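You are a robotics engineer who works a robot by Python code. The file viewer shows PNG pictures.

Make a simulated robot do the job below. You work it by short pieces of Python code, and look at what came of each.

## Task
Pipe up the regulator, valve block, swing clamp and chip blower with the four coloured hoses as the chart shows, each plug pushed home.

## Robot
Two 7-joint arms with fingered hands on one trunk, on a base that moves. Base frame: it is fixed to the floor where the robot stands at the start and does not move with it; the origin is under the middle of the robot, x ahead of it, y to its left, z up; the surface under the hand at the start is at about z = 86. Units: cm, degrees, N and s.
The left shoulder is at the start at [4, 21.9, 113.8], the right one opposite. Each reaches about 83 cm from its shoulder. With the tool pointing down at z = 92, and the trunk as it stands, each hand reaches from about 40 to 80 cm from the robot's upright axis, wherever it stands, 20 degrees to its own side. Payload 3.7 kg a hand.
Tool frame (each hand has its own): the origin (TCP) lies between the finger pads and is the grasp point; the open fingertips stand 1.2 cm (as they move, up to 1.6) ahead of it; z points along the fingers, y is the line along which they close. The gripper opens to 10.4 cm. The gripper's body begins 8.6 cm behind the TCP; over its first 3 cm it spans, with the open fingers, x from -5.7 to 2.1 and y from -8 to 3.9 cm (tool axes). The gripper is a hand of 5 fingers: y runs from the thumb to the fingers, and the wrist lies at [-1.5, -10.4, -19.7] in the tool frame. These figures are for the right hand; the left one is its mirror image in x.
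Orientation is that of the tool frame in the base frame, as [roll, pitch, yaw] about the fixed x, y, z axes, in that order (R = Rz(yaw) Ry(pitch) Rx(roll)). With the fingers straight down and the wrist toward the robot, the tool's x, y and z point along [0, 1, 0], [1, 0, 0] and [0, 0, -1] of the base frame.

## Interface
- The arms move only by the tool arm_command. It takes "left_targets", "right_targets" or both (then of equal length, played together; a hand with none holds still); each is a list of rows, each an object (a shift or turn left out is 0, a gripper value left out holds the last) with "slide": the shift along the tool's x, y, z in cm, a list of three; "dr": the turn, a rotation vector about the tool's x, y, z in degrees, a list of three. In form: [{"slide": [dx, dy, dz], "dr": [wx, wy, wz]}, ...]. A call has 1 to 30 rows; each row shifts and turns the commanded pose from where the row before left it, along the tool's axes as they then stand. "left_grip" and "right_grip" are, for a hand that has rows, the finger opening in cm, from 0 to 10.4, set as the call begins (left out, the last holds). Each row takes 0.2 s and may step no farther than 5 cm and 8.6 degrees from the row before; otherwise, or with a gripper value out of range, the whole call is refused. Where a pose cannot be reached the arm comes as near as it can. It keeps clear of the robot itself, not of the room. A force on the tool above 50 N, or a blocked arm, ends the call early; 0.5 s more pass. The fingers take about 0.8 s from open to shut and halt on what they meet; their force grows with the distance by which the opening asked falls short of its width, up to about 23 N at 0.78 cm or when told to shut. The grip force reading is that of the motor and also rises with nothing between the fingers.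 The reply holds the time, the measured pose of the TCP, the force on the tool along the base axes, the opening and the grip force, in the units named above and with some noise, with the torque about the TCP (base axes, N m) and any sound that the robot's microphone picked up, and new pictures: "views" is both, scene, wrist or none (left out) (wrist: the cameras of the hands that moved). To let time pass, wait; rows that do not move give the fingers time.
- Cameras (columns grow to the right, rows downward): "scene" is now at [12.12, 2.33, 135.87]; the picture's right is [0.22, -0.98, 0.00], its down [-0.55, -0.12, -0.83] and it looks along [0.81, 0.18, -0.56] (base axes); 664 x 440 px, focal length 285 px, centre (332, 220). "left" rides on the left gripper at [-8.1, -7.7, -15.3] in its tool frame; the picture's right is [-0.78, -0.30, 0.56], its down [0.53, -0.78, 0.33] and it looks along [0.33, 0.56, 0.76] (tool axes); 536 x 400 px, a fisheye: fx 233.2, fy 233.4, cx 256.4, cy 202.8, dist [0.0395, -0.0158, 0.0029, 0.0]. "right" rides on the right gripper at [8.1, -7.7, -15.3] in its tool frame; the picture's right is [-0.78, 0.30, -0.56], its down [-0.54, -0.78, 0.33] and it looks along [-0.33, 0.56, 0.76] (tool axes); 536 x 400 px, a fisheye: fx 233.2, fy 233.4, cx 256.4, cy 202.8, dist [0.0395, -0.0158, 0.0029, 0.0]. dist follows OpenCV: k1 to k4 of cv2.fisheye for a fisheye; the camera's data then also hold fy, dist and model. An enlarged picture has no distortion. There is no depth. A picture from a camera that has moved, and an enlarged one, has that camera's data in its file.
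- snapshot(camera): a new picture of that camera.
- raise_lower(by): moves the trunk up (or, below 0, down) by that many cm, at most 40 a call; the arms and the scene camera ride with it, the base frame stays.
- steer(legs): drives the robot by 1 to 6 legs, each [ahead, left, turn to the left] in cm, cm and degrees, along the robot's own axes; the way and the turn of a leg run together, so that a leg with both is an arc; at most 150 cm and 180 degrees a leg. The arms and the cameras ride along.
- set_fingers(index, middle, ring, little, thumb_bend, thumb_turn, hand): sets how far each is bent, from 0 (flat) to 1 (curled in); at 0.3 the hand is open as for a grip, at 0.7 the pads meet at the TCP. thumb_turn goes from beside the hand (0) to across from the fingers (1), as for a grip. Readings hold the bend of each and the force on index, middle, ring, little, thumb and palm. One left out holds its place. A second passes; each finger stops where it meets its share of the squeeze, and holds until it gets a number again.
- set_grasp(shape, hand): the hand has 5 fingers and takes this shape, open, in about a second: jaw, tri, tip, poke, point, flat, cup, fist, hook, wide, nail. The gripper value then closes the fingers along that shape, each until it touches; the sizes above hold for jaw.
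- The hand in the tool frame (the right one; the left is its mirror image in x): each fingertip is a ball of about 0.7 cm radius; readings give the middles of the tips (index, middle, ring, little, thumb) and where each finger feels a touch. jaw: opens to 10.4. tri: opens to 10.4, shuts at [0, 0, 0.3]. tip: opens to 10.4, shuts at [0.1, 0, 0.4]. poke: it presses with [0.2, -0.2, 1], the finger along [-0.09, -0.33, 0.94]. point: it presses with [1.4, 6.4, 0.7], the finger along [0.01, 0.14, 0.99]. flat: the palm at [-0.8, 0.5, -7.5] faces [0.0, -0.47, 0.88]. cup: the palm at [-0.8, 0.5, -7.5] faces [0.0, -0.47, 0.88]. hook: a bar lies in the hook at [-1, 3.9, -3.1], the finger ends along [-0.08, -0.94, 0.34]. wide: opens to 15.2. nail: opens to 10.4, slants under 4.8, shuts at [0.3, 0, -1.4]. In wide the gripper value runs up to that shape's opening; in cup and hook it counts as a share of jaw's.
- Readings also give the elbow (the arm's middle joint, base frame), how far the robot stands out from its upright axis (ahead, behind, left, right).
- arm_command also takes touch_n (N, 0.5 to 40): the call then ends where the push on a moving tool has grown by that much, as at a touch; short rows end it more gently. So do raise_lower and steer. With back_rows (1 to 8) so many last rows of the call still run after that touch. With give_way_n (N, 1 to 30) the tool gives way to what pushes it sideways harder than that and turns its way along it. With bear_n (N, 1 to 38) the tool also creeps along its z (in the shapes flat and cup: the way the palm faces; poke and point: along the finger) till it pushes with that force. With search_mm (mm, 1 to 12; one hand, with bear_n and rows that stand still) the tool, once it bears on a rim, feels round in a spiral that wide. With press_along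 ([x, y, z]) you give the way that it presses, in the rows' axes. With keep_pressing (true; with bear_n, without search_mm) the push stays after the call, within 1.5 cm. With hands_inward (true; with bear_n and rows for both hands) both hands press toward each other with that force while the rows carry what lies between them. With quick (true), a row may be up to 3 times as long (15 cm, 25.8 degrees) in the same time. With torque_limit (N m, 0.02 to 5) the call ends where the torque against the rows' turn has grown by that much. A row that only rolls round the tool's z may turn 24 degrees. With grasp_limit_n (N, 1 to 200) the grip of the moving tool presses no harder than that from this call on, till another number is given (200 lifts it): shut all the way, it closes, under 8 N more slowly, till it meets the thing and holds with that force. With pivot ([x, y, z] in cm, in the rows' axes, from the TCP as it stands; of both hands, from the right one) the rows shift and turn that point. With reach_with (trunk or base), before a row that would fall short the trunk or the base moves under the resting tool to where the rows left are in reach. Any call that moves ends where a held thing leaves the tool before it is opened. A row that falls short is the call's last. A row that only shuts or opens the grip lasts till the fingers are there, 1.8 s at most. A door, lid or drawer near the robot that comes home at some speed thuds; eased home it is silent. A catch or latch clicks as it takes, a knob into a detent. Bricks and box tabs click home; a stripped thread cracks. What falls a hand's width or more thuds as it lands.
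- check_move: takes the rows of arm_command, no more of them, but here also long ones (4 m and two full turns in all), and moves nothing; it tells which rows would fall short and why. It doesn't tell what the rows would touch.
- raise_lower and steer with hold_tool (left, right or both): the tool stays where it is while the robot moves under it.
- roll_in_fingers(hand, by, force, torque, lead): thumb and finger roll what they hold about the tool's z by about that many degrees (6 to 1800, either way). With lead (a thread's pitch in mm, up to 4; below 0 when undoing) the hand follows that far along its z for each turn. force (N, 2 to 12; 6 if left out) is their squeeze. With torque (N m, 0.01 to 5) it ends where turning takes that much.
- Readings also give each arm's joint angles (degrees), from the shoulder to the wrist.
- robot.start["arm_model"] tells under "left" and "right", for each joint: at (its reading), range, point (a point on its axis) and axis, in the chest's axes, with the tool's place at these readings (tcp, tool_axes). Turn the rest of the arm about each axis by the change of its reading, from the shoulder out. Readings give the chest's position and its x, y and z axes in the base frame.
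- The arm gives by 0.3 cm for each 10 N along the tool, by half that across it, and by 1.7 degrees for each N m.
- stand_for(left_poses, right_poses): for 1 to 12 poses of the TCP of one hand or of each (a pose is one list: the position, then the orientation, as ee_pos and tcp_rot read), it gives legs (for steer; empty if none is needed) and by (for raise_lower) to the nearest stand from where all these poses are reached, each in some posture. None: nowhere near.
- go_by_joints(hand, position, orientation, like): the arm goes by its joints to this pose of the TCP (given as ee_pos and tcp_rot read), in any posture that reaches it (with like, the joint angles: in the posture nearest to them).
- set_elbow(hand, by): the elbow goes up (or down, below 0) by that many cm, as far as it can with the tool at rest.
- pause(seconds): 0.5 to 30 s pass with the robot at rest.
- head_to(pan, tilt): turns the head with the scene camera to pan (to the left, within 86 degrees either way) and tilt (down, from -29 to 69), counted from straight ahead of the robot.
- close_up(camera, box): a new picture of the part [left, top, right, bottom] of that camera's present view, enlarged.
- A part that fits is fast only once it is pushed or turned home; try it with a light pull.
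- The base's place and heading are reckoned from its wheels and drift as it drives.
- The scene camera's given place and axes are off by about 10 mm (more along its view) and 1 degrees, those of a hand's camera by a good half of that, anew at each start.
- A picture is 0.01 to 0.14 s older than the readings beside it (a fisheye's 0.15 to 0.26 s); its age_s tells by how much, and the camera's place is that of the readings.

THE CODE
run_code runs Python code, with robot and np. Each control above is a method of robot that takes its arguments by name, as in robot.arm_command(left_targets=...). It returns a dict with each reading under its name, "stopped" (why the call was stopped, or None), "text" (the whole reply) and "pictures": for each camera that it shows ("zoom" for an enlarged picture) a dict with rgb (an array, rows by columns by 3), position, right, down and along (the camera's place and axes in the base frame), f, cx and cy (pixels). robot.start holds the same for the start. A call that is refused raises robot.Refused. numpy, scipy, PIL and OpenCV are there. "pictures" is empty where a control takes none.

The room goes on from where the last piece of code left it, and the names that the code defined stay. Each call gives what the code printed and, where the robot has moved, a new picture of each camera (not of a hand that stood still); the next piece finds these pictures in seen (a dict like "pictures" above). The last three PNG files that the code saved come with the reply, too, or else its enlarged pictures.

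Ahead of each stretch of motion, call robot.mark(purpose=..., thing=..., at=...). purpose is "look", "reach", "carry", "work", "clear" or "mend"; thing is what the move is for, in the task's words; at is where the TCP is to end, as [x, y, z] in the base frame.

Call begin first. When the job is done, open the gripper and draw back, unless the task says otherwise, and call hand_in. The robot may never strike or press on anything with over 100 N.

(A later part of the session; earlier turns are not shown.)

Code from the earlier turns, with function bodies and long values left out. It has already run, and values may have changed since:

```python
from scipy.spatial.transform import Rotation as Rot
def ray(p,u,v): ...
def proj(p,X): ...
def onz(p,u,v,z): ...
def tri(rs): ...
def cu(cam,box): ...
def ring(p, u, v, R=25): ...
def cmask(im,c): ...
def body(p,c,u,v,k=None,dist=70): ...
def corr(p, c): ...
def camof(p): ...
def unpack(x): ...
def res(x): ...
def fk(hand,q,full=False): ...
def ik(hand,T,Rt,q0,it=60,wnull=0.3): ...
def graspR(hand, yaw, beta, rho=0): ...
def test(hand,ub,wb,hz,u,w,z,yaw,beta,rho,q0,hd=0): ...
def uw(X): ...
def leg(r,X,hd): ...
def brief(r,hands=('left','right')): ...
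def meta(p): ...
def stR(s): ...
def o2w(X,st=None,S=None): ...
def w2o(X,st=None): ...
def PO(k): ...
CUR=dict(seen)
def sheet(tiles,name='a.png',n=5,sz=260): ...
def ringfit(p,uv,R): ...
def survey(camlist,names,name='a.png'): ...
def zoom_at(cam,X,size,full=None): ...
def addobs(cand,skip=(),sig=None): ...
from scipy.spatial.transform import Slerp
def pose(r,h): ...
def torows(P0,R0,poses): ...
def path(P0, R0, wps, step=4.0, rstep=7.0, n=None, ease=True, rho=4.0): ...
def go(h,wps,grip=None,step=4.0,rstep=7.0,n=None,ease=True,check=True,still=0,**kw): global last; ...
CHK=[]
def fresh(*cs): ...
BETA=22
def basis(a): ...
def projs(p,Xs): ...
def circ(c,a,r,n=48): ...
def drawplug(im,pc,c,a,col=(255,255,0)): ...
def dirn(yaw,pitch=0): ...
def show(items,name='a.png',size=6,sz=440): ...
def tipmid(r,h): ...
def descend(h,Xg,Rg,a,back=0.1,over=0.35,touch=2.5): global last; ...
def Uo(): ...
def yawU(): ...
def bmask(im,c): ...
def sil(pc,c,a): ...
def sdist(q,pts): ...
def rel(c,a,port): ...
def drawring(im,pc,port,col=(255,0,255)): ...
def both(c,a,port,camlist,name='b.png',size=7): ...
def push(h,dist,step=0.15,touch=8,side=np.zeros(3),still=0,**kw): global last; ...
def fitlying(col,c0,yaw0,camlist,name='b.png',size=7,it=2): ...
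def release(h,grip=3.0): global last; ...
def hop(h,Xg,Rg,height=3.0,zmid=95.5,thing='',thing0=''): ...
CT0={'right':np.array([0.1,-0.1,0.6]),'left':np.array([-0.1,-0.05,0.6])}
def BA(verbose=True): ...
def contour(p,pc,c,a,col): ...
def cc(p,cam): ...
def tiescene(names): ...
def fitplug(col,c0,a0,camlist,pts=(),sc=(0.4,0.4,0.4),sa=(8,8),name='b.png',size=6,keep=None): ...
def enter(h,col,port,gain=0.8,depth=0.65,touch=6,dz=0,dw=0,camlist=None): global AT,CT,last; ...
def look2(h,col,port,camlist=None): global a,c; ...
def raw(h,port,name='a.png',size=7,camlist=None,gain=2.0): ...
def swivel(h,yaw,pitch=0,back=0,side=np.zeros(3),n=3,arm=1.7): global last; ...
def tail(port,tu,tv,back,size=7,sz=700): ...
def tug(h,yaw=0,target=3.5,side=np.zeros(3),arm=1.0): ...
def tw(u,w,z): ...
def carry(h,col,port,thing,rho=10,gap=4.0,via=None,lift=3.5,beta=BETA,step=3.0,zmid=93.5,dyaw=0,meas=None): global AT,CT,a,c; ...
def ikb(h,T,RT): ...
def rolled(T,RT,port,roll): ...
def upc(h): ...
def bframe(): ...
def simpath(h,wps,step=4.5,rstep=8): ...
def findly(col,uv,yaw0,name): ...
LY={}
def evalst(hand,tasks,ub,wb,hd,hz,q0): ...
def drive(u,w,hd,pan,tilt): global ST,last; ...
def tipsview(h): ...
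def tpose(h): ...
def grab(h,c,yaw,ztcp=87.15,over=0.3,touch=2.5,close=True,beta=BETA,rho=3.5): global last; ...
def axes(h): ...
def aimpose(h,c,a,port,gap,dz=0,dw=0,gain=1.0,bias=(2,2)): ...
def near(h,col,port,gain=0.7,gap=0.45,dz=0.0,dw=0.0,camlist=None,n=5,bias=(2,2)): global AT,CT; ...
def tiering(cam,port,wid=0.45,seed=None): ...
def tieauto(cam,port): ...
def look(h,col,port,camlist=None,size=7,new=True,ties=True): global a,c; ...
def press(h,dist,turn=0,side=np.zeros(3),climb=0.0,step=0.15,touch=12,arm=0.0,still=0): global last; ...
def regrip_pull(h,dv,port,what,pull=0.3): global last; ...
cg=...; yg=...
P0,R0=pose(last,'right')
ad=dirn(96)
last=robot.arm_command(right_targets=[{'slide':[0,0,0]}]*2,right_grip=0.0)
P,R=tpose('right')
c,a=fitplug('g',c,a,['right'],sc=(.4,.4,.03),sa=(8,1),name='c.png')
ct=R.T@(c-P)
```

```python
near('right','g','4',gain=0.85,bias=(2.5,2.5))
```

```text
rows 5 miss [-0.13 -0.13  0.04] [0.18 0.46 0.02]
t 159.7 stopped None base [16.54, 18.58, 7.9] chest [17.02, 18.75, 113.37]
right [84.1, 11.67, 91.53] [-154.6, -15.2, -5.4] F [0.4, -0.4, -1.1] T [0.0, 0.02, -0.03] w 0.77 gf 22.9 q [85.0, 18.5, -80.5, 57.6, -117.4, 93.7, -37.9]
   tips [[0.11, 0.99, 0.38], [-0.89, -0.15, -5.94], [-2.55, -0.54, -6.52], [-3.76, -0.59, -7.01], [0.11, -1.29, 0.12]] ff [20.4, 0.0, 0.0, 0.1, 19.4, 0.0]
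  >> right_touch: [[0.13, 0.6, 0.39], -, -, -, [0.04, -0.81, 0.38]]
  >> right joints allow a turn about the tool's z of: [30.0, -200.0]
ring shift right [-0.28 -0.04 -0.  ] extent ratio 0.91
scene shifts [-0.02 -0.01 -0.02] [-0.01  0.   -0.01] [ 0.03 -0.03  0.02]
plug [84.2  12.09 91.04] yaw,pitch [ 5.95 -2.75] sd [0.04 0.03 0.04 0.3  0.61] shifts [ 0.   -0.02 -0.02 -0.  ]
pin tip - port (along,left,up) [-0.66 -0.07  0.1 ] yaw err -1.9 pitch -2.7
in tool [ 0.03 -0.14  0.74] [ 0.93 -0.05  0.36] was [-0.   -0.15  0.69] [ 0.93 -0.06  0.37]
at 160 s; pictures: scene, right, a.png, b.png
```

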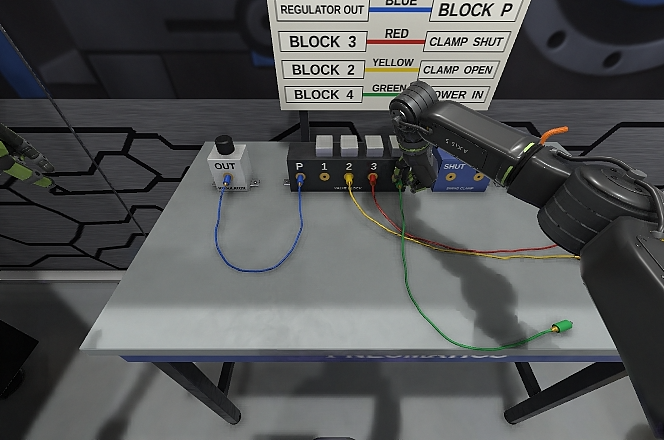

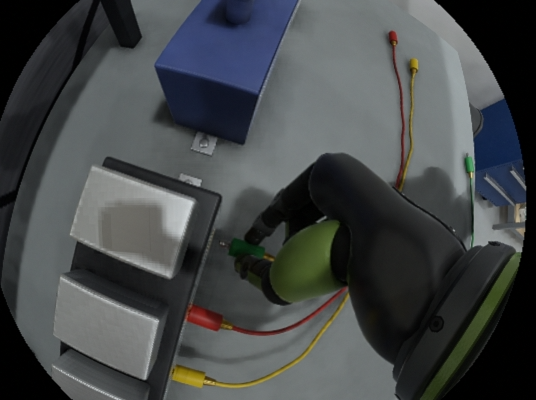

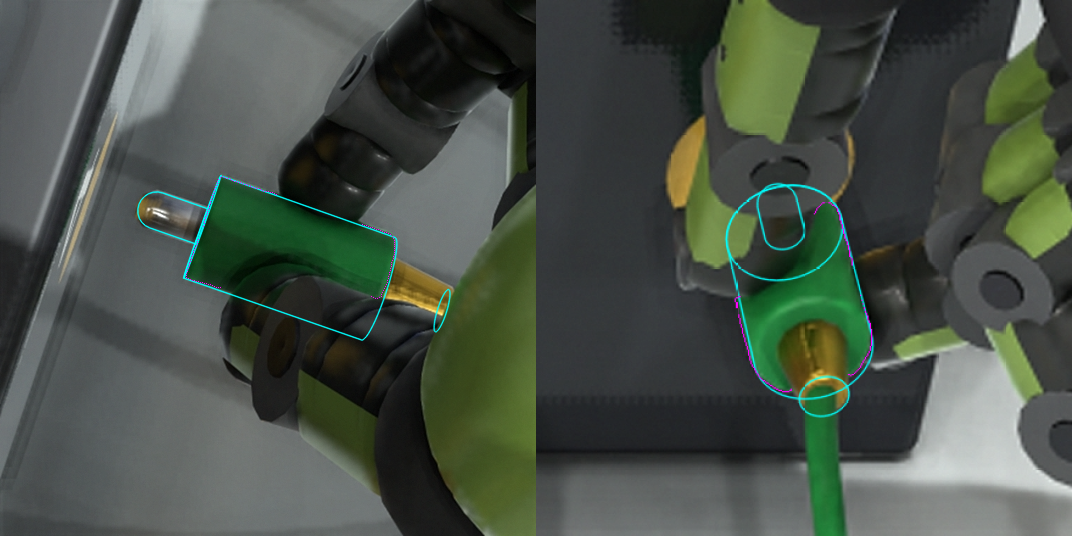

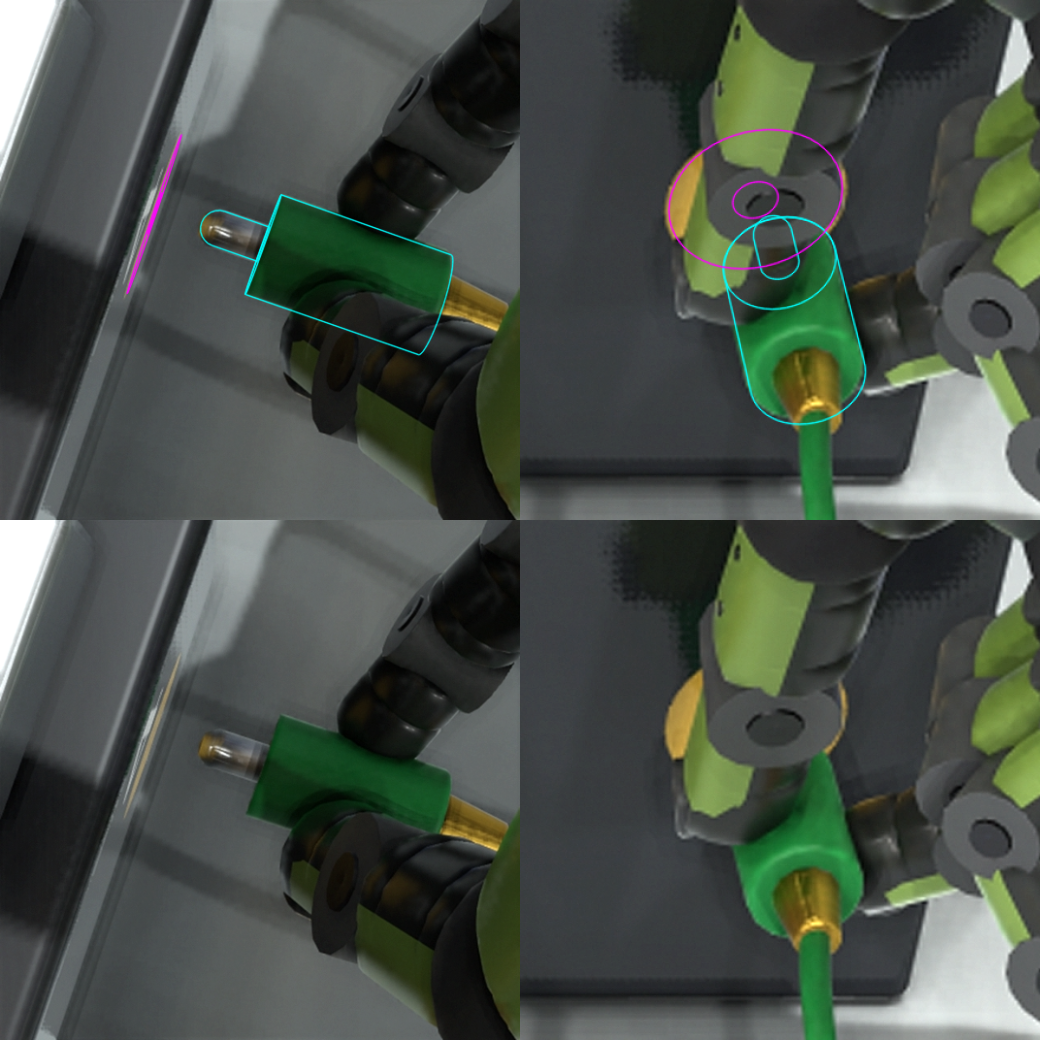

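```python
THING='left plug of the green hose into block port 4'
robot.mark(purpose='work',thing=THING,at=[float(v) for v in pose(last,'right')[0]+Uo()*1.6])
w_=np.cross([0,0,1],Uo())
press('right',1.3,side=0.06*w_-[0,0,0.06],touch=6)
raw('right','4',gain=1.8)
```

```text
t 162.0 stopped stopped in row 9 (right hand): the force on the tool changed by as much as was asked; the commanded pose now lies on the row's line, as far along as the tool got base [16.54, 18.58, 8.0] chest [16.96, 18.74, 113.37]
right [84.88, 11.89, 91.69] [-154.6, -15.3, -5.4] F [-1.5, -0.9, 0.3] T [0.0, -0.01, 0.0] w 0.8 gf 23.0 q [85.2, 17.0, -80.7, 54.2, -117.5, 92.7, -39.5]
   tips [[0.11, 0.99, 0.38], [-0.89, -0.15, -5.94], [-2.55, -0.54, -6.52], [-3.76, -0.59, -7.01], [-0.01, -1.19, 0.24]] ff [20.4, 0.0, 0.1, 0.0, 19.7, 0.0]
  >> right_touch: [[0.0, 0.63, 0.39], -, -, -, [0.06, -0.86, 0.44]]
  >> right joints allow a turn about the tool's z of: [30.0, -200.0]
  >> stopped in row 9 (right hand): the force on the tool changed by as much as was asked; the commanded pose now lies on the row's line, as far along as the tool got
went (u,index,up) [ 0.8  -0.17  0.1 ] F [-1.61  0.5   0.56]
at 162 s; pictures: scene, right, a.png
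```

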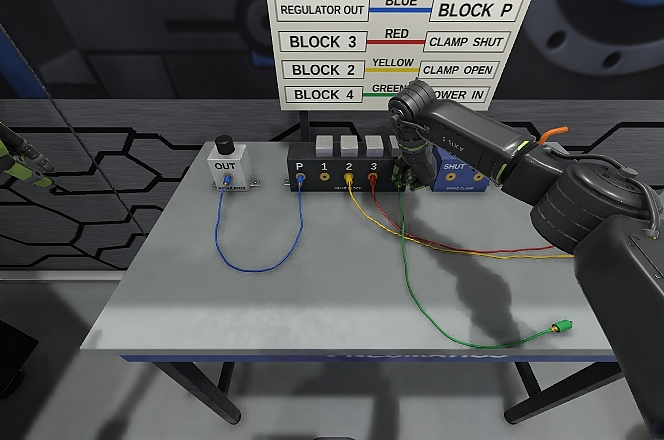

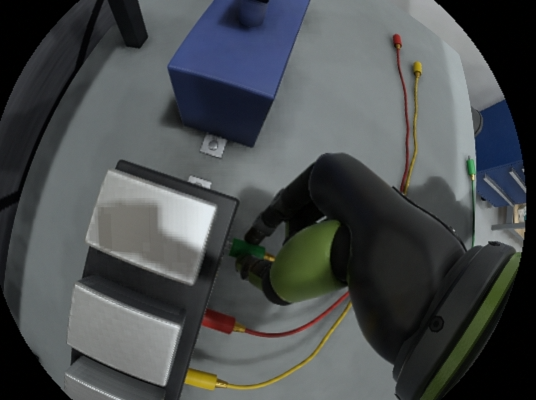

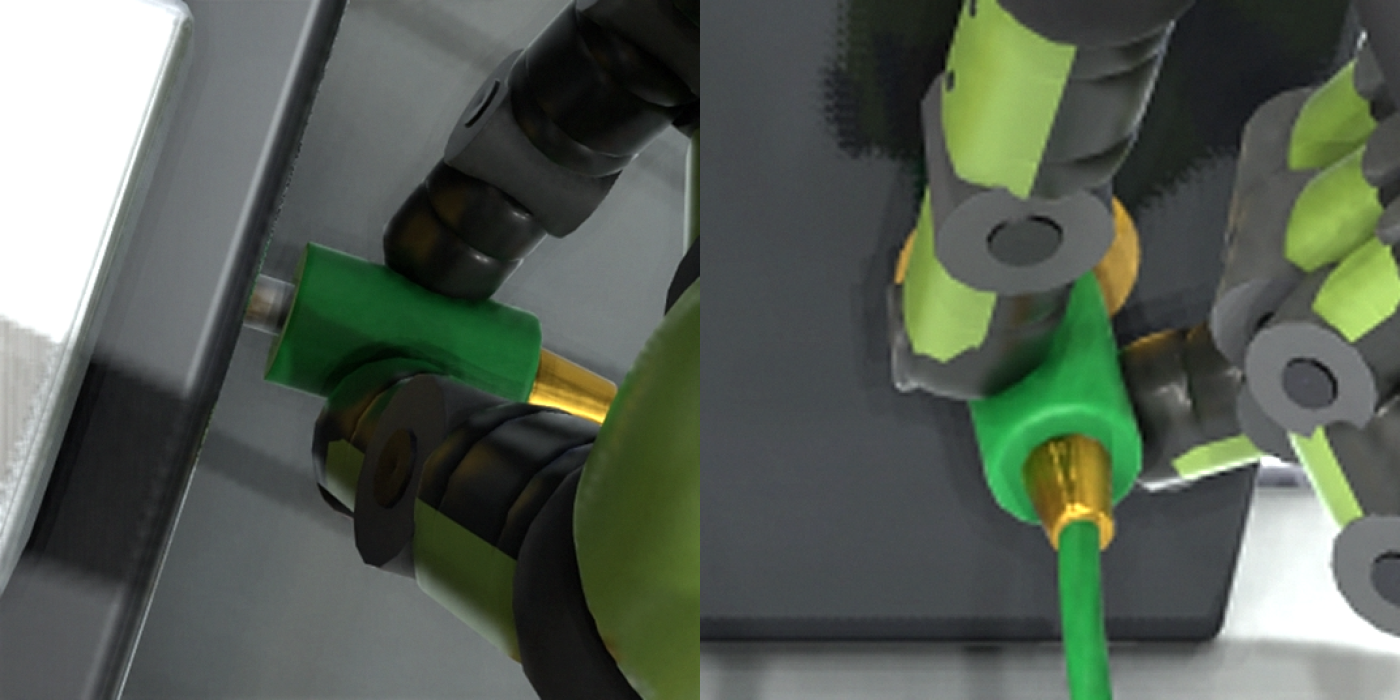

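```python
press('right',1.15,turn=3,climb=0.12,touch=11)
raw('right','4',gain=1.8)
```

```text
t 164.1 stopped stopped in row 8 (right hand): the force on the tool changed by as much as was asked; the commanded pose now lies on the row's line, as far along as the tool got base [16.54, 18.59, 8.0] chest [16.84, 18.58, 113.4]
right [85.2, 11.94, 91.55] [-155.1, -14.0, -7.3] F [-6.7, -1.3, 0.6] T [0.03, 0.02, 0.05] w 0.76 gf 23.0 q [85.8, 14.5, -80.7, 48.9, -116.9, 93.3, -40.5]
   tips [[0.11, 0.99, 0.38], [-0.89, -0.15, -5.94], [-2.55, -0.54, -6.52], [-3.76, -0.59, -7.01], [-0.13, -1.17, 0.17]] ff [20.4, 0.0, 0.1, 0.0, 20.0, 0.0]
  >> right_touch: [[0.04, 0.61, 0.38], -, -, -, [-0.13, -0.82, 0.38]]
  >> right joints allow a turn about the tool's z of: [20.0, -190.0]
  >> stopped in row 8 (right hand): the force on the tool changed by as much as was asked; the commanded pose now lies on the row's line, as far along as the tool got
went (u,index,up) [ 0.32  0.05 -0.13] F [-6.82  0.08  0.7 ]
at 164 s; pictures: scene, right, a.png
```

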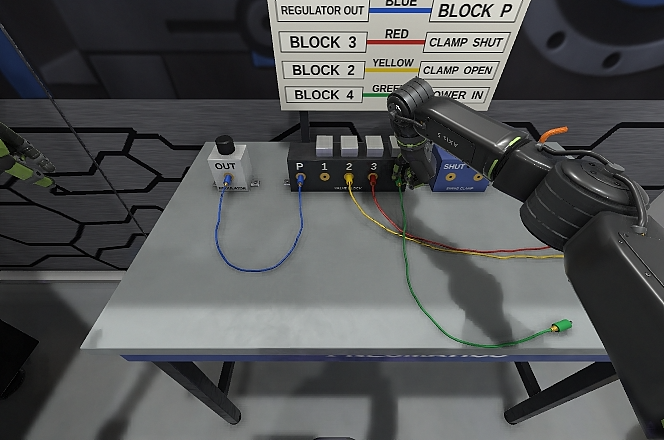

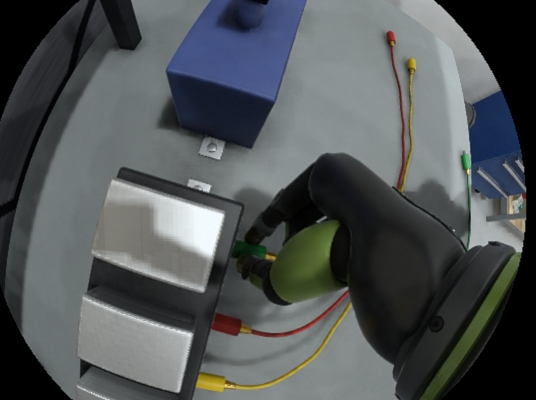

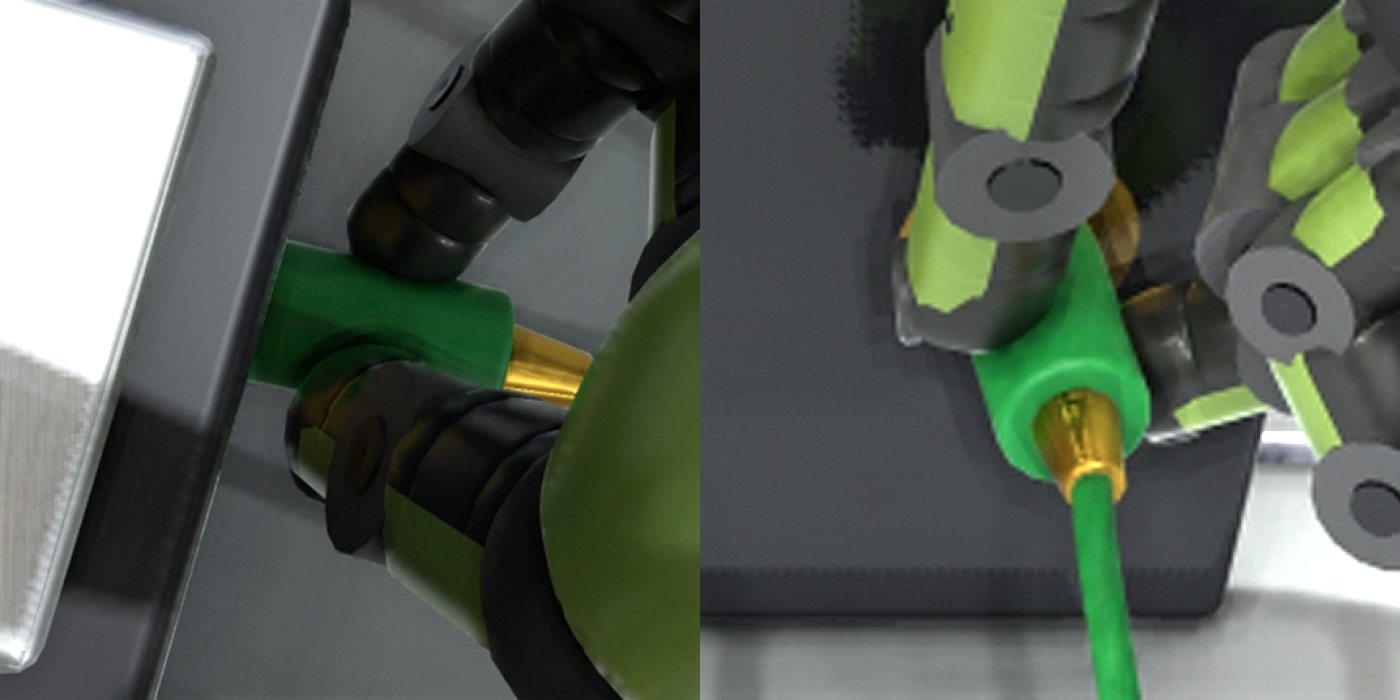

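```python
press('right',0.8,turn=1.5,climb=0.05,step=0.12,touch=11)
raw('right','4',gain=1.8)
```

```text
t 165.9 stopped None base [16.53, 18.58, 7.9] chest [16.58, 18.62, 113.49]
right [85.69, 12.05, 91.66] [-155.2, -13.0, -8.9] F [-15.6, -2.4, 0.1] T [-0.02, 0.04, 0.02] w 0.75 gf 23.5 q [86.3, 11.5, -80.6, 42.5, -116.4, 93.3, -42.2]
   tips [[0.1, 1.01, 0.37], [-0.89, -0.15, -5.94], [-2.55, -0.54, -6.52], [-3.76, -0.59, -7.01], [-0.13, -1.17, 0.17]] ff [20.8, 0.1, 0.0, 0.1, 19.4, 0.1]
  >> right_touch: [[-0.06, 0.63, 0.54], -, -, -, [-0.17, -0.69, 0.43]]
  >> right joints allow a turn about the tool's z of: [10.0, -190.0]
  >> heard: snap
went (u,index,up) [ 0.5  -0.08  0.08] F [-15.78   0.17   0.19]
at 166 s; pictures: scene, right, a.png
```

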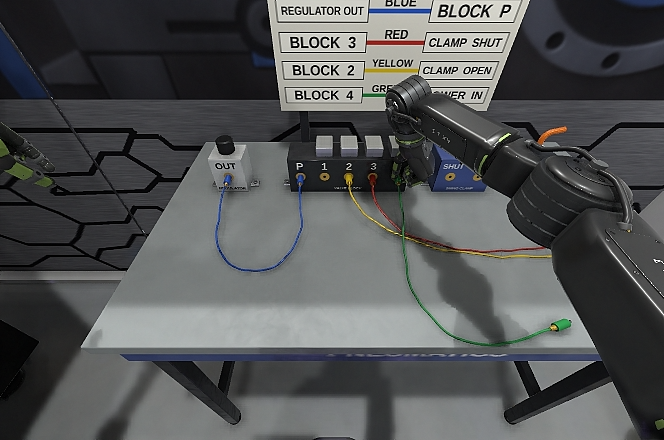

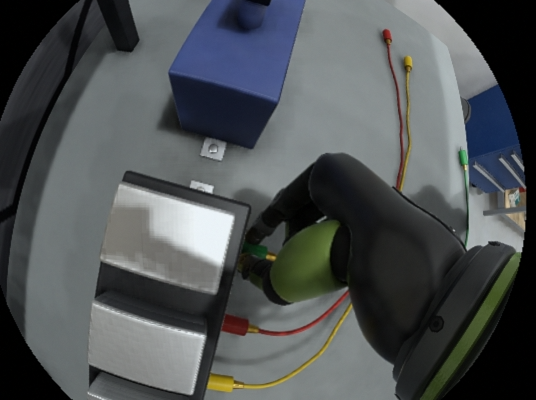

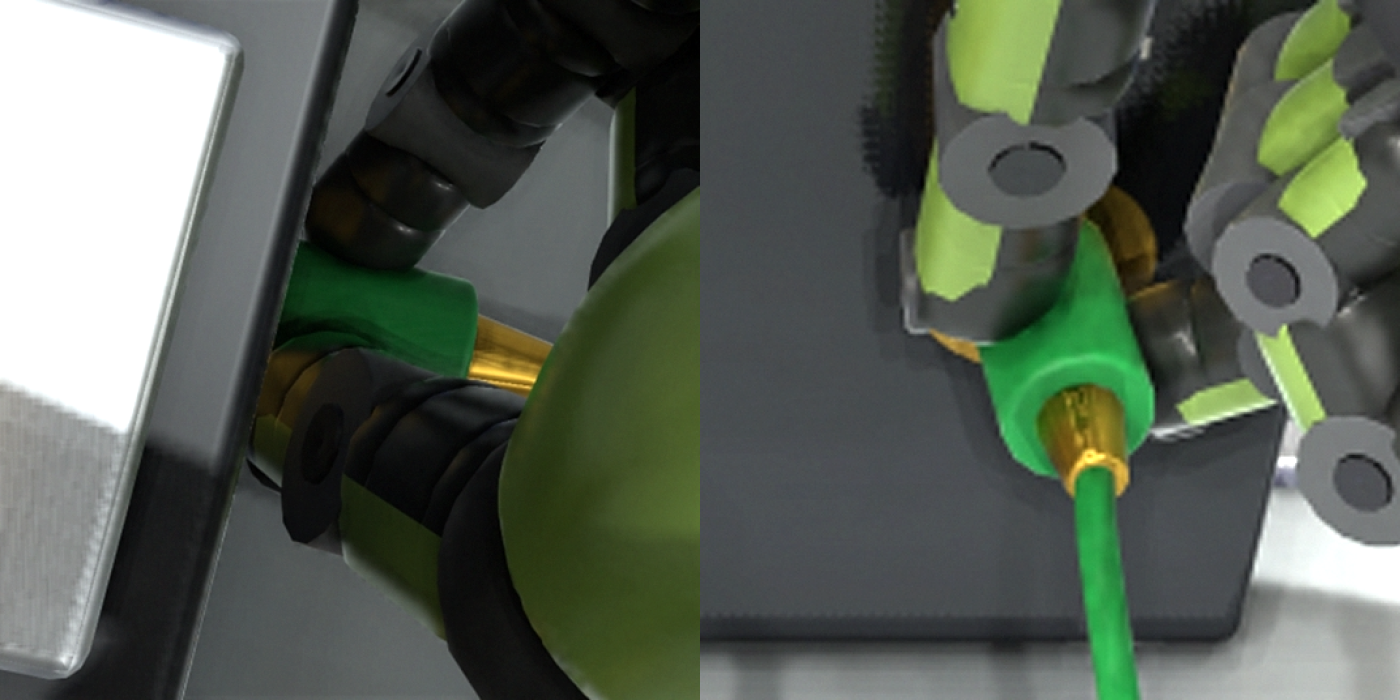

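```python
press('right',-1.35,turn=-5,climb=-0.25,step=0.23,touch=None,still=2)
raw('right','4',gain=1.8)
```

```text
t 167.7 stopped None base [16.55, 18.59, 8.0] chest [17.03, 18.52, 113.38]
right [85.08, 12.14, 91.43] [-154.5, -16.0, -4.6] F [4.9, 1.8, 1.6] T [0.0, -0.07, 0.1] w 0.73 gf 23.0 q [85.3, 17.2, -81.0, 54.7, -117.7, 91.8, -39.9]
   tips [[0.08, 0.93, 0.35], [-0.89, -0.15, -5.94], [-2.55, -0.54, -6.52], [-3.76, -0.59, -7.01], [0.53, -1.33, 0.15]] ff [19.2, 0.0, 0.0, 0.1, 20.3, 0.0]
  >> left_mean force: [0.2, -0.22, 0.44]
  >> right_mean force: [3.3, 1.24, 1.48]
  >> right_touch: [[0.17, 0.46, 0.58], -, -, -, [0.5, -0.86, 0.37]]
  >> right joints allow a turn about the tool's z of: [30.0, -190.0]
went (u,index,up) [-0.59 -0.06 -0.28] F [ 3.44 -1.32  1.03]
at 168 s; pictures: scene, right, a.png
```

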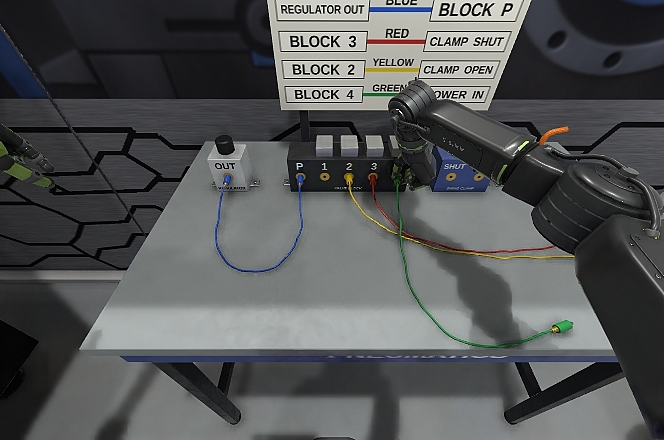

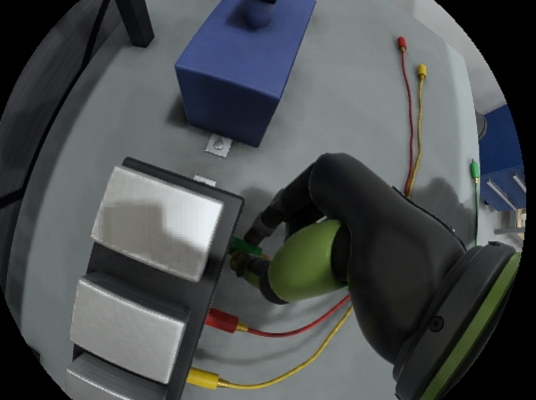

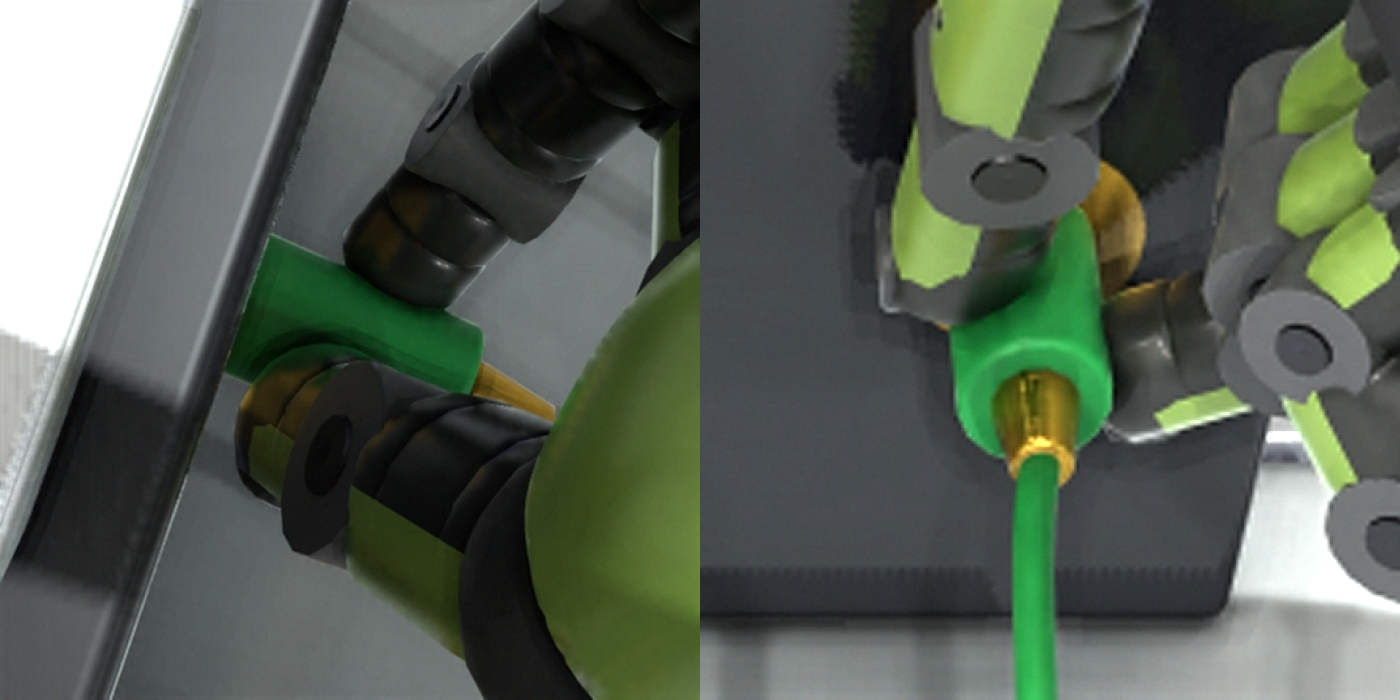

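```python
B,RB,hd=bframe(); P,R=pose(last,'right')
park=B+RB@[44,-44,110]; Rp=graspR('right',hd+40,BETA)
mid=Slerp([0,1],Rot.from_matrix(np.array([R,Rp])))
wpsR=[(P-Uo()*2.5-R[:,2]*3,R),(P-Uo()*10+[0,-7,10],mid(0.35).as_matrix()),(park,Rp)]
go('right',wpsR,step=4.5,rstep=8,check='only')
if 'every row' in CHK[-1]:
    robot.mark(purpose='clear',thing='left plug of the green hose',at=[float(v) for v in park])
    release('right',3.0); go('right',wpsR,step=4.5,rstep=8,check=False)
    fresh('scene','left','right'); TIE=['1','SHUT','OPEN']; tiescene(TIE)
    LY['gR']=findly('g',(562,325),-55,'a.png')
    show([('scene',PO(k)-Uo()*1.3,Uo()) for k in ('2','3','4')],'b.png')
```

```text
12 every row is in reach
right fingertips at the last pose, as now bent (base frame): [[67.0, -19.4, 109.7], [64.0, -21.1, 115.1], [62.7, -22.2, 115.1], [61.7, -23.1, 115.1], [65.6, -17.7, 110.0]]
rows 12 miss [-0.03 -0.09  0.04] [ 0.29  0.62 -0.14]
t 173.7 stopped None base [16.54, 18.58, 7.9] chest [16.8, 18.47, 113.43]
right [66.22, -18.95, 110.04] [-179.3, -21.8, 47.6] F [0.1, -0.1, 0.4] T [0.02, -0.01, -0.02] w 3.16 gf 0.0 q [98.7, 87.5, -69.5, 115.4, -109.0, 89.1, -98.6]
   tips [[-0.06, 2.36, 0.39], [-0.91, -0.39, -4.74], [-2.49, -0.69, -5.64], [-3.53, -0.8, -6.19], [0.05, -2.28, 0.26]] ff [0.1, 0.0, 0.0, 0.0, 0.0, 0.0]
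  >> right joints allow a turn about the tool's z of: [290.0, -50.0]
scene shifts [-0.02  0.01 -0.02] [-0.    0.01 -0.  ] [-0.    0.01 -0.  ]
plug [ 53.96 -15.08  86.79] yaw,pitch [-64.49   0.19] sd [0.05 0.05 0.02 0.33 0.3 ] shifts [-0.   -0.02]
plug [ 53.96 -15.08  86.79] yaw,pitch [-64.46   0.19] sd [0.05 0.05 0.02 0.34 0.3 ] shifts [-0.   -0.02]
plug [ 53.96 -15.08  86.79] yaw,pitch [-64.46   0.19] sd [0.05 0.05 0.02 0.34 0.3 ] shifts [-0.   -0.02]
g table frame 52.1 -21.9 yaw -72.4
at 174 s; pictures: scene, right, a.png, b.png
```

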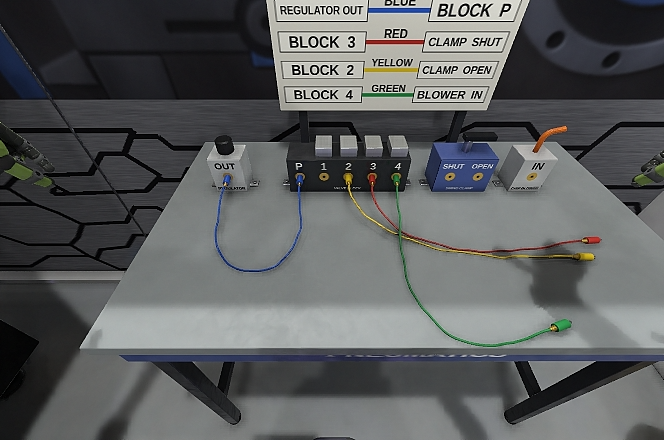

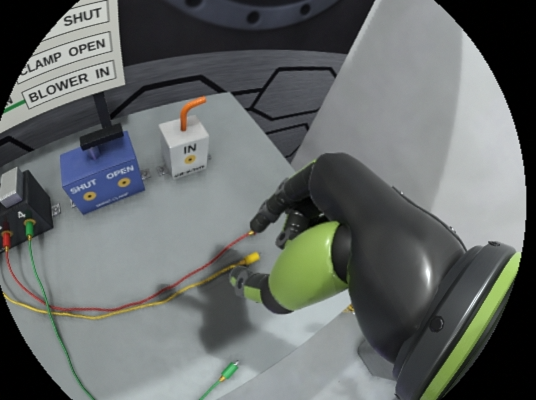

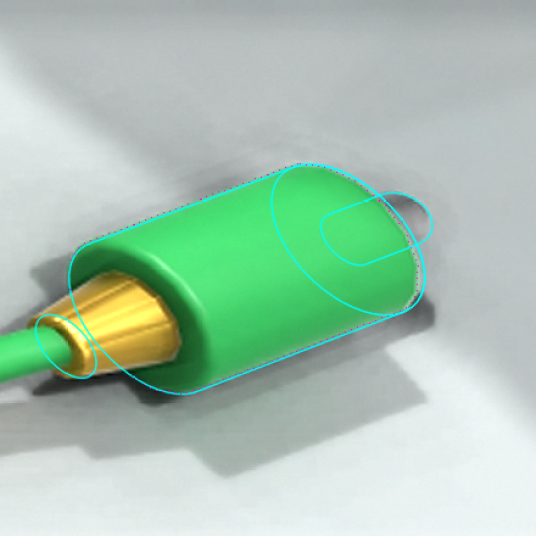

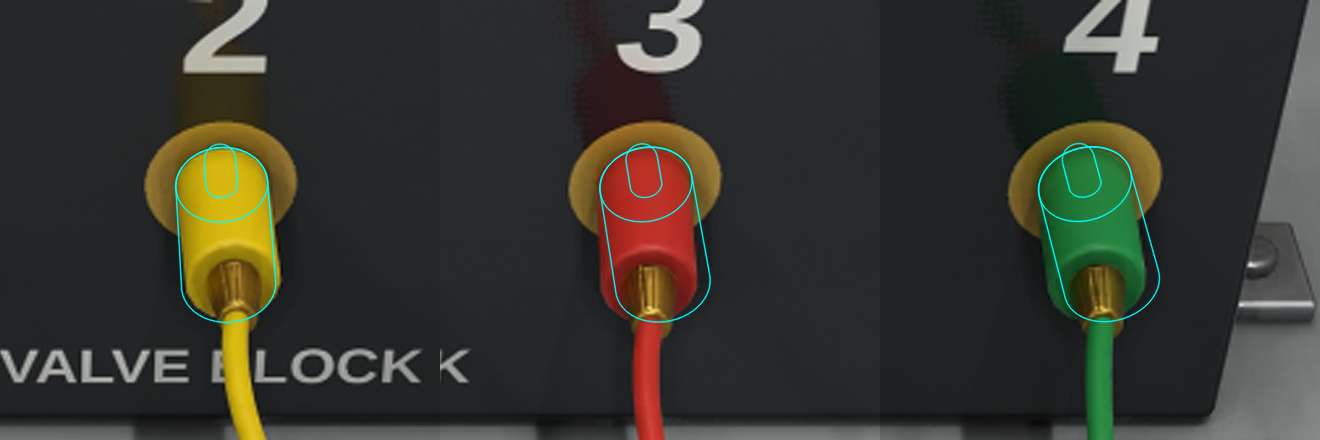

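```python
def evalst(hand,tasks,ub,wb,hd,hz,q0):
    out=[]
    for n,u,w,z,yaw,rho in tasks:
        q,e,mg,pts=test(hand,ub,wb,hz,u,w,z,yaw,22,rho,q0,hd); out.append(f"{n}: e{e:.0f} m{mg:.0f} j2 {q[1]:.0f} j4 {q[3]:.0f} j6 {q[5]:.0f}")
    print((ub,wb,hd,hz),' | '.join(out))
tB=[('rR',71.2,-39.2,87.3,-85,0),('SHUT',88.2,-12.6,91.6,6,20),('yR',66.7,-34.9,87.3,-94,0),('OPENpre',82.5,-19.6,91.4,3,12),('OPEN',88.2,-19.6,91.6,6,12),('gR',52.1,-21.9,87.3,-72,0),('INpre',82.5,-33.1,91.4,3,35),('IN',88.2,-33.1,91.6,6,35)]
for hz in (113.4,120):
  for st in [(18,-38,0),(17,-40,0),(19,-34,0),(18,-42,0),(19,-40,5)]:
    evalst('left',tB,*st,hz,[70,30,-60,90,30,-90,100])
```

```text
(18, -38, 0, 113.4) rR: e0 m43 j2 24 j4 101 j6 -72 | SHUT: e0 m23 j2 16 j4 44 j6 -92 | yR: e0 m32 j2 36 j4 112 j6 -68 | OPENpre: e0 m11 j2 19 j4 66 j6 -104 | OPEN: e0 m20 j2 3 j4 35 j6 -95 | gR: e5 m0 j2 64 j4 144 j6 -83 | INpre: e0 m16 j2 6 j4 62 j6 -99 | IN: e0 m19 j2 -4 j4 32 j6 -87
(17, -40, 0, 113.4) rR: e0 m44 j2 27 j4 100 j6 -70 | SHUT: e0 m26 j2 15 j4 37 j6 -89 | yR: e0 m33 j2 39 j4 111 j6 -65 | OPENpre: e0 m13 j2 19 j4 63 j6 -102 | OPEN: e0 m24 j2 3 j4 29 j6 -91 | gR: e4 m0 j2 69 j4 144 j6 -77 | INpre: e0 m18 j2 8 j4 61 j6 -97 | IN: e0 m20 j2 -3 j4 27 j6 -85
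(19, -34, 0, 113.4) rR: e0 m40 j2 18 j4 99 j6 -75 | SHUT: e0 m19 j2 14 j4 48 j6 -96 | yR: e0 m32 j2 30 j4 112 j6 -71 | OPENpre: e0 m9 j2 14 j4 66 j6 -106 | OPEN: e0 m18 j2 0 j4 36 j6 -97 | gR: e6 m0 j2 53 j4 144 j6 -94 | INpre: e0 m15 j2 1 j4 61 j6 -100 | IN: e0 m15 j2 -8 j4 29 j6 -86
(18, -42, 0, 113.4) rR: e0 m40 j2 31 j4 104 j6 -70 | SHUT: e0 m25 j2 20 j4 43 j6 -90 | yR: e0 m30 j2 43 j4 114 j6 -65 | OPENpre: e0 m13 j2 24 j4 68 j6 -102 | OPEN: e0 m20 j2 9 j4 39 j6 -95 | gR: e5 m0 j2 76 j4 144 j6 -71 | INpre: e0 m17 j2 13 j4 67 j6 -98 | IN: e0 m25 j2 2 j4 39 j6 -89
(19, -40, 5, 113.4) rR: e0 m44 j2 22 j4 100 j6 -71 | SHUT: e0 m26 j2 11 j4 38 j6 -89 | yR: e0 m33 j2 34 j4 111 j6 -66 | OPENpre: e0 m13 j2 15 j4 64 j6 -102 | OPEN: e0 m22 j2 -1 j4 29 j6 -91 | gR: e4 m0 j2 64 j4 144 j6 -79 | INpre: e0 m19 j2 4 j4 61 j6 -96 | IN: e0 m15 j2 -8 j4 27 j6 -84
(18, -38, 0, 120) rR: e0 m45 j2 22 j4 96 j6 -67 | SHUT: e0 m28 j2 13 j4 40 j6 -87 | yR: e0 m36 j2 34 j4 108 j6 -62 | OPENpre: e0 m12 j2 11 j4 63 j6 -103 | OPEN: e0 m23 j2 0 j4 29 j6 -88 | gR: e0 m1 j2 60 j4 143 j6 -76 | INpre: e0 m19 j2 1 j4 60 j6 -96 | IN: e0 m17 j2 -6 j4 26 j6 -79
(17, -40, 0, 120) rR: e0 m48 j2 25 j4 95 j6 -65 | SHUT: e0 m31 j2 13 j4 33 j6 -82 | yR: e0 m38 j2 37 j4 106 j6 -60 | OPENpre: e0 m14 j2 13 j4 60 j6 -101 | OPEN: e0 m19 j2 -0 j4 21 j6 -83 | gR: e0 m3 j2 64 j4 141 j6 -70 | INpre: e0 m21 j2 3 j4 58 j6 -94 | IN: e0 m17 j2 -6 j4 20 j6 -76
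(19, -34, 0, 120) rR: e0 m40 j2 17 j4 94 j6 -70 | SHUT: e0 m24 j2 10 j4 45 j6 -91 | yR: e0 m37 j2 28 j4 107 j6 -66 | OPENpre: e0 m9 j2 6 j4 63 j6 -106 | OPEN: e0 m20 j2 -3 j4 30 j6 -90 | gR: e0 m0 j2 49 j4 144 j6 -85 | INpre: e0 m19 j2 -3 j4 59 j6 -96 | IN: e0 m12 j2 -11 j4 23 j6 -79
(18, -42, 0, 120) rR: e0 m45 j2 29 j4 99 j6 -65 | SHUT: e0 m30 j2 17 j4 40 j6 -85 | yR: e0 m35 j2 41 j4 109 j6 -59 | OPENpre: e0 m13 j2 17 j4 65 j6 -102 | OPEN: e0 m27 j2 6 j4 34 j6 -88 | gR: e0 m1 j2 70 j4 143 j6 -65 | INpre: e0 m19 j2 7 j4 64 j6 -96 | IN: e0 m23 j2 -0 j4 35 j6 -83
(19, -40, 5, 120) rR: e0 m43 j2 20 j4 95 j6 -66 | SHUT: e0 m31 j2 8 j4 33 j6 -82 | yR: e0 m38 j2 32 j4 106 j6 -61 | OPENpre: e0 m14 j2 8 j4 61 j6 -101 | OPEN: e0 m18 j2 -5 j4 22 j6 -83 | gR: e0 m2 j2 60 j4 142 j6 -72 | INpre: e0 m22 j2 0 j4 58 j6 -93 | IN: e0 m12 j2 -11 j4 21 j6 -76
at 174 s; pictures: none, as the robot has not moved
```

```python
tB[5]=('gR',52.1,-21.9,87.3,-78,0)
for hz in (119,122.5):
  for st in [(19,-46,0),(18,-48,0),(20,-46,6),(20,-44,6)]:
    evalst('left',tB,*st,hz,[70,30,-60,90,30,-90,100])
rc=cc(CUR['right'],'right')
bk=cu('scene',[560,300,664,440])
```

```text
(19, -46, 0, 119) rR: e0 m39 j2 36 j4 105 j6 -64 | SHUT: e0 m30 j2 23 j4 45 j6 -85 | yR: e0 m31 j2 48 j4 113 j6 -56 | OPENpre: e0 m14 j2 26 j4 71 j6 -101 | OPEN: e0 m23 j2 13 j4 44 j6 -92 | gR: e0 m2 j2 86 j4 142 j6 -47 | INpre: e0 m18 j2 15 j4 71 j6 -97 | IN: e0 m27 j2 7 j4 47 j6 -88
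(18, -48, 0, 119) rR: e0 m41 j2 38 j4 103 j6 -62 | SHUT: e0 m34 j2 22 j4 36 j6 -81 | yR: e0 m33 j2 50 j4 111 j6 -54 | OPENpre: e0 m17 j2 26 j4 68 j6 -98 | OPEN: e0 m27 j2 13 j4 38 j6 -88 | gR: e0 m5 j2 89 j4 139 j6 -41 | INpre: e0 m20 j2 17 j4 69 j6 -95 | IN: e0 m29 j2 8 j4 43 j6 -86
(20, -46, 6, 119) rR: e0 m42 j2 29 j4 102 j6 -64 | SHUT: e0 m33 j2 14 j4 36 j6 -82 | yR: e0 m34 j2 41 j4 110 j6 -57 | OPENpre: e0 m16 j2 17 j4 66 j6 -99 | OPEN: e0 m27 j2 5 j4 36 j6 -88 | gR: e0 m4 j2 78 j4 140 j6 -50 | INpre: e0 m20 j2 9 j4 66 j6 -95 | IN: e0 m23 j2 -0 j4 39 j6 -84
(20, -44, 6, 119) rR: e0 m43 j2 26 j4 101 j6 -65 | SHUT: e0 m32 j2 13 j4 38 j6 -83 | yR: e0 m34 j2 38 j4 110 j6 -59 | OPENpre: e0 m14 j2 15 j4 66 j6 -101 | OPEN: e0 m25 j2 2 j4 35 j6 -88 | gR: e0 m3 j2 73 j4 141 j6 -55 | INpre: e0 m20 j2 6 j4 65 j6 -95 | IN: e0 m20 j2 -3 j4 37 j6 -83
(19, -46, 0, 122.5) rR: e0 m43 j2 35 j4 101 j6 -60 | SHUT: e0 m34 j2 21 j4 41 j6 -81 | yR: e0 m34 j2 47 j4 110 j6 -52 | OPENpre: e0 m16 j2 21 j4 69 j6 -99 | OPEN: e0 m27 j2 11 j4 41 j6 -88 | gR: e0 m7 j2 82 j4 137 j6 -45 | INpre: e0 m20 j2 11 j4 69 j6 -95 | IN: e0 m28 j2 5 j4 44 j6 -84
(18, -48, 0, 122.5) rR: e0 m44 j2 37 j4 100 j6 -58 | SHUT: e0 m30 j2 20 j4 32 j6 -77 | yR: e0 m36 j2 49 j4 108 j6 -50 | OPENpre: e0 m19 j2 22 j4 65 j6 -96 | OPEN: e0 m32 j2 11 j4 34 j6 -83 | gR: e0 m10 j2 84 j4 134 j6 -40 | INpre: e0 m22 j2 13 j4 66 j6 -93 | IN: e0 m29 j2 6 j4 39 j6 -82
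(20, -46, 6, 122.5) rR: e0 m46 j2 28 j4 98 j6 -60 | SHUT: e0 m30 j2 12 j4 32 j6 -77 | yR: e0 m37 j2 40 j4 107 j6 -53 | OPENpre: e0 m18 j2 14 j4 64 j6 -97 | OPEN: e0 m26 j2 3 j4 31 j6 -83 | gR: e0 m9 j2 74 j4 135 j6 -47 | INpre: e0 m23 j2 6 j4 64 j6 -92 | IN: e0 m21 j2 -2 j4 35 j6 -79
(20, -44, 6, 122.5) rR: e0 m47 j2 25 j4 97 j6 -62 | SHUT: e0 m32 j2 11 j4 34 j6 -79 | yR: e0 m37 j2 37 j4 107 j6 -55 | OPENpre: e0 m17 j2 11 j4 63 j6 -98 | OPEN: e0 m23 j2 0 j4 30 j6 -83 | gR: e0 m7 j2 70 j4 137 j6 -52 | INpre: e0 m23 j2 3 j4 63 j6 -92 | IN: e0 m19 j2 -4 j4 32 j6 -78
at 174 s; pictures: 730_zoom.png
```

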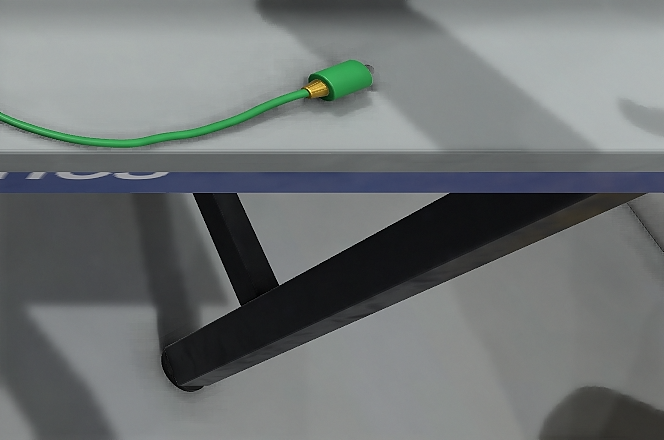

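```python
robot.mark(purpose='reach',thing='right plug of the red hose',at=[float(v) for v in w2o(LY['rR'][0])])
last=robot.raise_lower(by=8.5)
drive(19,-46,0,18,48); brief(last)
fresh('scene','left','right')
cand=survey(['scene','left','right'],['1','SHUT','OPEN','IN'])
```

```text
[-0.7093128285831074, -62.6187949032035, -0.007029662480477761]
t 180.4 stopped None base [24.52, -43.0, 8.2] chest [24.89, -42.88, 121.91]
left [64.8, 7.4, 116.46] [-179.6, 22.0, 133.5] F [0.5, 0.2, -0.3] T [-0.02, -0.01, -0.02] w 3.12 gf 0.1 q [81.5, 86.8, -57.3, 107.4, 76.7, -76.5, 62.7]
   tips [[0.04, 2.2, 0.38], [0.9, -0.44, -4.72], [2.51, -0.74, -5.59], [3.58, -0.74, -6.2], [0.05, -2.3, 0.31]] ff [0.0, 0.1, 0.1, 0.0, 0.1, 0.0]
right [74.4, -80.16, 118.52] [-179.4, -21.8, 47.8] F [0.3, 0.2, 0.8] T [-0.01, 0.02, -0.03] w 3.16 gf 0.2 q [100.9, 87.6, -71.8, 115.5, -109.0, 88.9, -98.5]
   tips [[-0.06, 2.36, 0.39], [-0.91, -0.39, -4.74], [-2.49, -0.69, -5.64], [-3.53, -0.8, -6.19], [0.05, -2.28, 0.26]] ff [0.1, 0.0, 0.0, 0.0, 0.1, 0.1]
at 180 s; pictures: scene, right, left, a.png
```

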